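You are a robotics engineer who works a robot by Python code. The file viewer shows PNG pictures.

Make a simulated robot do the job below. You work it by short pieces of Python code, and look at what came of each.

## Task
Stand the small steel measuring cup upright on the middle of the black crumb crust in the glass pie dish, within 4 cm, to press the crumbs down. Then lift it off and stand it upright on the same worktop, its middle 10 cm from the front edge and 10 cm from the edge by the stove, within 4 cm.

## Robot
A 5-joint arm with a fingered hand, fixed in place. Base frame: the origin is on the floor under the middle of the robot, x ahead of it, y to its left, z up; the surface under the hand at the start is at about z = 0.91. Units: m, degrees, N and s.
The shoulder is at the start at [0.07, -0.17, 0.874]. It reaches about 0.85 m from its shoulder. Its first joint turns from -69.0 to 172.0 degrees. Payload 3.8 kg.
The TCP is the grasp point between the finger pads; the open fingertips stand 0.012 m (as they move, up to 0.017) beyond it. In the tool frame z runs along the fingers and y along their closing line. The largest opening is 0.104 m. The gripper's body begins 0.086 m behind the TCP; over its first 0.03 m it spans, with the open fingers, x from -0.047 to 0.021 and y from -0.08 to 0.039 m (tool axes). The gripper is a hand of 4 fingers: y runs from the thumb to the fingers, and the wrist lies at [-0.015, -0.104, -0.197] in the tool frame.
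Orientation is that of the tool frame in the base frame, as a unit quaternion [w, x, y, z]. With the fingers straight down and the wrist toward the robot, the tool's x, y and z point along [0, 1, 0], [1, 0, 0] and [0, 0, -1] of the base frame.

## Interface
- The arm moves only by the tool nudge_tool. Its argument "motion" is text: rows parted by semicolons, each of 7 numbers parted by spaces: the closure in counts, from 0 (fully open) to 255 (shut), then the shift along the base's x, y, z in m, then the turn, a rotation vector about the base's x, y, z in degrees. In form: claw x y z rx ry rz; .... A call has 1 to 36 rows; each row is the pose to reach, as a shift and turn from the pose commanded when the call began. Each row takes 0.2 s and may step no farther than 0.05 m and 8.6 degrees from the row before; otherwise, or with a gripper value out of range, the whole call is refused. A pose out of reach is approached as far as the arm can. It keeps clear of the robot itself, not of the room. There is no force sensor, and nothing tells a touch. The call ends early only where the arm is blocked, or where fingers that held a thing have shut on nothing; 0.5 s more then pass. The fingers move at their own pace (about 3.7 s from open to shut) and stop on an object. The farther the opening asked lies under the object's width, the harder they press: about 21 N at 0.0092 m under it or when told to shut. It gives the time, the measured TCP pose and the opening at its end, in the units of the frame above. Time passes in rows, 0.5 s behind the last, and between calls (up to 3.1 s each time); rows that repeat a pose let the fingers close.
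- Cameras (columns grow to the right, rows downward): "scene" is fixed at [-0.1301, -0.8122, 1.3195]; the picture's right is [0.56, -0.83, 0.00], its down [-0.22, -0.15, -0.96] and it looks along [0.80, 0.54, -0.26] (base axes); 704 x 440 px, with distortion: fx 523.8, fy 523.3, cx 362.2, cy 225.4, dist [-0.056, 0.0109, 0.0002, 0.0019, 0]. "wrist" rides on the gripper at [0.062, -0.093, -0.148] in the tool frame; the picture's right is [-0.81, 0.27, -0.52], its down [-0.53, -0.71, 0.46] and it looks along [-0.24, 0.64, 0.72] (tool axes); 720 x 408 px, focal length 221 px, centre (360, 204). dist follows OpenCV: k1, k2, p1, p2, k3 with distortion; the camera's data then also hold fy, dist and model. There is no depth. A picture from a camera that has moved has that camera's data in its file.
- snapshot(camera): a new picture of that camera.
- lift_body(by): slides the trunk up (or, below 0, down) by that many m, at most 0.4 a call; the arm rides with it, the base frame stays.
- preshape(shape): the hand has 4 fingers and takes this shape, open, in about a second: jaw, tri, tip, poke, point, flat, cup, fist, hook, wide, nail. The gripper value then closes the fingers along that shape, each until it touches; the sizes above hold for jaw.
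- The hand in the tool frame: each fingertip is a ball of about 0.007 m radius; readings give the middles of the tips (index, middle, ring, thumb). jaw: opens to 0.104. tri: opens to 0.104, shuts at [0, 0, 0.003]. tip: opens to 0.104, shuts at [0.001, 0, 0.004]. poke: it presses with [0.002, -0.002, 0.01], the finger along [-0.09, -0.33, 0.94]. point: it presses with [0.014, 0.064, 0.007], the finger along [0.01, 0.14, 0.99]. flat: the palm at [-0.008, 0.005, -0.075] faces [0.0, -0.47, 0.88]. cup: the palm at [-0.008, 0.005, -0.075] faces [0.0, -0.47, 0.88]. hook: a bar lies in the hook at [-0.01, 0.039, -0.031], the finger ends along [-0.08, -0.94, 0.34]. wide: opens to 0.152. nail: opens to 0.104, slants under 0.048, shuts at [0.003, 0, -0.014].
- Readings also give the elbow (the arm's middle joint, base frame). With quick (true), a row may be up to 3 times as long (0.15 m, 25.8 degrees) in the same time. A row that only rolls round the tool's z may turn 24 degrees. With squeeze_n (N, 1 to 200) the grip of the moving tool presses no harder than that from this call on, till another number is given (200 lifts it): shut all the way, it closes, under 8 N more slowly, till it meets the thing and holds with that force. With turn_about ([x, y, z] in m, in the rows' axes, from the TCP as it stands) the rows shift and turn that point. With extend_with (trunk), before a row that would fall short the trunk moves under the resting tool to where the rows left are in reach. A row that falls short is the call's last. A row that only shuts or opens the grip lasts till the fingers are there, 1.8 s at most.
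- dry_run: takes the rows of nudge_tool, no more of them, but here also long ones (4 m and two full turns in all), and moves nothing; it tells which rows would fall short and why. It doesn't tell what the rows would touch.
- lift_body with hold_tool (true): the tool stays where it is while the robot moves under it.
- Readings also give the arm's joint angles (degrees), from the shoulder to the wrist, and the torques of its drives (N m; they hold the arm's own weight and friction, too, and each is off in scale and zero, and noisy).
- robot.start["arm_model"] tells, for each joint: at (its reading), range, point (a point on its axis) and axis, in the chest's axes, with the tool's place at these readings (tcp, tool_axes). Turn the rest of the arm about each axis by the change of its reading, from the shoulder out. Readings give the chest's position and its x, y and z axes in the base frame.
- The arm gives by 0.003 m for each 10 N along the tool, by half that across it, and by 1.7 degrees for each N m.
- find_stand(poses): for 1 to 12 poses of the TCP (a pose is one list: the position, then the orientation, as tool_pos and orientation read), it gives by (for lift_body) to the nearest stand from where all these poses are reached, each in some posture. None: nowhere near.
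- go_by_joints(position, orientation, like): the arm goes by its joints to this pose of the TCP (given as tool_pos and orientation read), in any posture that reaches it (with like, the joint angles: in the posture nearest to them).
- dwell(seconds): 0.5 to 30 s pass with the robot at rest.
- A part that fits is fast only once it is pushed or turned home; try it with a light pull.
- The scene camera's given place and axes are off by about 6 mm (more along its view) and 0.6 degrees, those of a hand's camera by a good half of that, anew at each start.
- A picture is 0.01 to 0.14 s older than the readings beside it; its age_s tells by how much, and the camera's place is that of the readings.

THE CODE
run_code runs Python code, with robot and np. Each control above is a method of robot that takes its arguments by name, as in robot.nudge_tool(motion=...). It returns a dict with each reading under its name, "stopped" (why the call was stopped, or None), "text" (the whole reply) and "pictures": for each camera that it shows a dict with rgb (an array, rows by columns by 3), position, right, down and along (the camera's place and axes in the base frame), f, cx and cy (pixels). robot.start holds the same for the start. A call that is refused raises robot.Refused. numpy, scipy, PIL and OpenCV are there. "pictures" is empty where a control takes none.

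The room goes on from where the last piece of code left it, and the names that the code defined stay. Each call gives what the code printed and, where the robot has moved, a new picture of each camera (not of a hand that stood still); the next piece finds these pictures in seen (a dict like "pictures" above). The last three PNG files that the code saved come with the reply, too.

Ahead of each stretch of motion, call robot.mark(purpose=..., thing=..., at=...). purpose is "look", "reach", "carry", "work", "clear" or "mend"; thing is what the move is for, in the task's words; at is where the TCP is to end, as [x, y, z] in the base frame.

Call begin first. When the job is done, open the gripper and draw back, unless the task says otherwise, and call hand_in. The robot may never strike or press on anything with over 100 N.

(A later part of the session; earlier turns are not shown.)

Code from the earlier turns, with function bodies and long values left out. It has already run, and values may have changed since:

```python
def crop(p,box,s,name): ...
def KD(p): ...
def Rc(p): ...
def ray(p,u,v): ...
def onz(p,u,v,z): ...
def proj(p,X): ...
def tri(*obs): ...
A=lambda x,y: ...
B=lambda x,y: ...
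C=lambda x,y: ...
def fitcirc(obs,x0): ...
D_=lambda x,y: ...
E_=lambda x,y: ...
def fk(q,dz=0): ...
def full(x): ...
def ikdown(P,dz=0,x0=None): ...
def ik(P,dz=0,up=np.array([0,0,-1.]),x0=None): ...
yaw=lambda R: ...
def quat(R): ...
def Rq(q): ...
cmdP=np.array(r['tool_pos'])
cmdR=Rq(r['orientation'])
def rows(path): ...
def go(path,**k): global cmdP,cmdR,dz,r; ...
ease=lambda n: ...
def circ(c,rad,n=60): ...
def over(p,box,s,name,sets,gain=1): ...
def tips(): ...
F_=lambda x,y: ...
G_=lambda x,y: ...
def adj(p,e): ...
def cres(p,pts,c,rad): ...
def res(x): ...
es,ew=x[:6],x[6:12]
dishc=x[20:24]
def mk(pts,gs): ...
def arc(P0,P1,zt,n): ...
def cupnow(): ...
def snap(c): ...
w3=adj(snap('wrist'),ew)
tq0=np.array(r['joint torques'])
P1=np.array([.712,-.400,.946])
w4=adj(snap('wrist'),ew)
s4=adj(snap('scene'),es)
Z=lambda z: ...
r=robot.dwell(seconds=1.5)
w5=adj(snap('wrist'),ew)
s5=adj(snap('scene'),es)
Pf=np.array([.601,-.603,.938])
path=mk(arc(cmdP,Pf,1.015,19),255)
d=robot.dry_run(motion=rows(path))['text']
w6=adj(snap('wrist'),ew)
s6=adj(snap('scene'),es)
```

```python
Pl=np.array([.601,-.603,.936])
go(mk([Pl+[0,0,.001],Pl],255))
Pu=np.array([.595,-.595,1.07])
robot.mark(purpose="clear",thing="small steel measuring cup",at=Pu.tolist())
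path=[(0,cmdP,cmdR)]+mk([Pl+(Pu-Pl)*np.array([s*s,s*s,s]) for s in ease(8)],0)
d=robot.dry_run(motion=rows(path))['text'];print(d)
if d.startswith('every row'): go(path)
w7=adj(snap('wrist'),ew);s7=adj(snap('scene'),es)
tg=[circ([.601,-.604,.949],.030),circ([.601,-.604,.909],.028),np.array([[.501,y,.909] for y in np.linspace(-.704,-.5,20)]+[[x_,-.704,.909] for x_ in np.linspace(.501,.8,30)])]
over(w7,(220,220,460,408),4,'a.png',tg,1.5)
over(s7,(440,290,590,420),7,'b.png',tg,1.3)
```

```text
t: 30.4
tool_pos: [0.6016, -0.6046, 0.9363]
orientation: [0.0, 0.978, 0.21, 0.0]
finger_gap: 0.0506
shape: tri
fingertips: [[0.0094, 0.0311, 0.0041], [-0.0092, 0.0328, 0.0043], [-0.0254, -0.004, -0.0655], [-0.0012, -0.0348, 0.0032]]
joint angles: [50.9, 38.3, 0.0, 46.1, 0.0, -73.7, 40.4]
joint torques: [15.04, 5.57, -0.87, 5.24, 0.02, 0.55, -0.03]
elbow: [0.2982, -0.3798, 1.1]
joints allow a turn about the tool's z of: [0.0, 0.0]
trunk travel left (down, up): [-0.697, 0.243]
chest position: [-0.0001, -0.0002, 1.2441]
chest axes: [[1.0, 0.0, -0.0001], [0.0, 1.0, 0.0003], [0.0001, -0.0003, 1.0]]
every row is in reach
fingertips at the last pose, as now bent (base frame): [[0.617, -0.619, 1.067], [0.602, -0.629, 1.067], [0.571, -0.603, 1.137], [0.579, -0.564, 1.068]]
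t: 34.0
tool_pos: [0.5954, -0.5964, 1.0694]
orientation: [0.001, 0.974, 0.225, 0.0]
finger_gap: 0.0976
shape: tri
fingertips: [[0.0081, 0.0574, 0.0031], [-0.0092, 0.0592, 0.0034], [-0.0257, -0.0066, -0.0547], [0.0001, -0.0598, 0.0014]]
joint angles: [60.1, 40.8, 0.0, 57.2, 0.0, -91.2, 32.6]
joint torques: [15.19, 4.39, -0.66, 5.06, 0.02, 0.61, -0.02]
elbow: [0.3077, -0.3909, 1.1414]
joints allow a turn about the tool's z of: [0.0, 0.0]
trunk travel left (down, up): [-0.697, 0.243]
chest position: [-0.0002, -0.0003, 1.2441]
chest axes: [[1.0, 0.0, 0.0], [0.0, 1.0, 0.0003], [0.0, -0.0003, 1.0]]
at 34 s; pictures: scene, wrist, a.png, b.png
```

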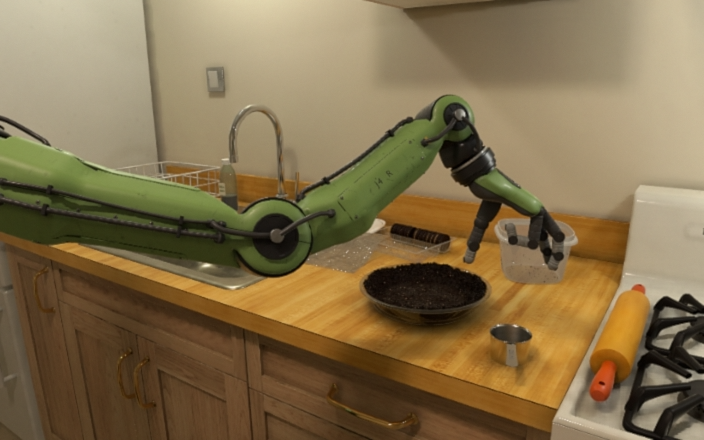

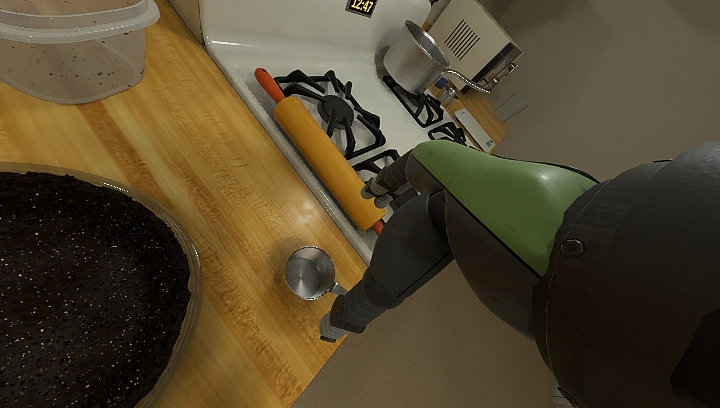

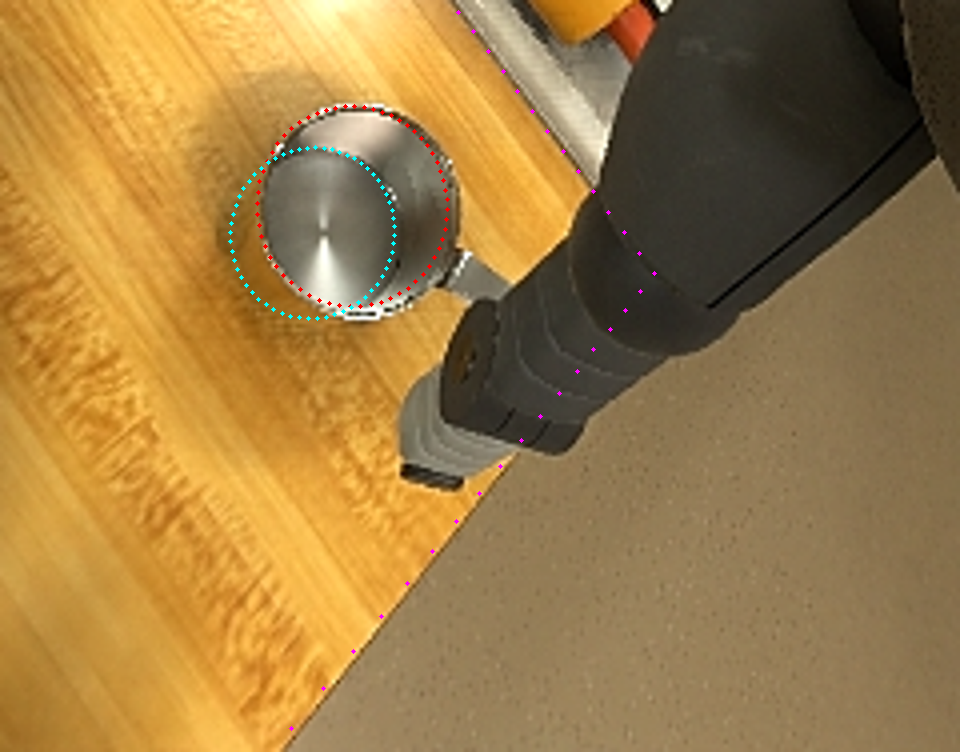

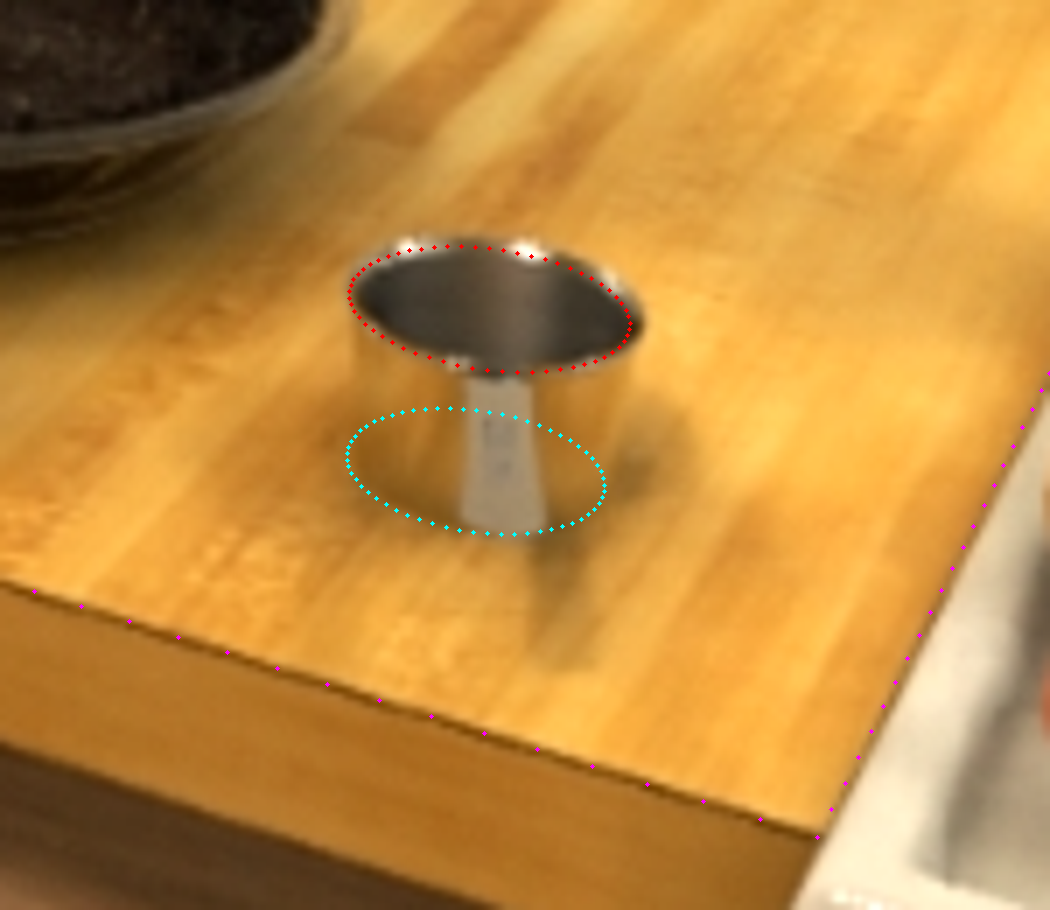

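Request:
hand_in()

```text
Handed in.
```

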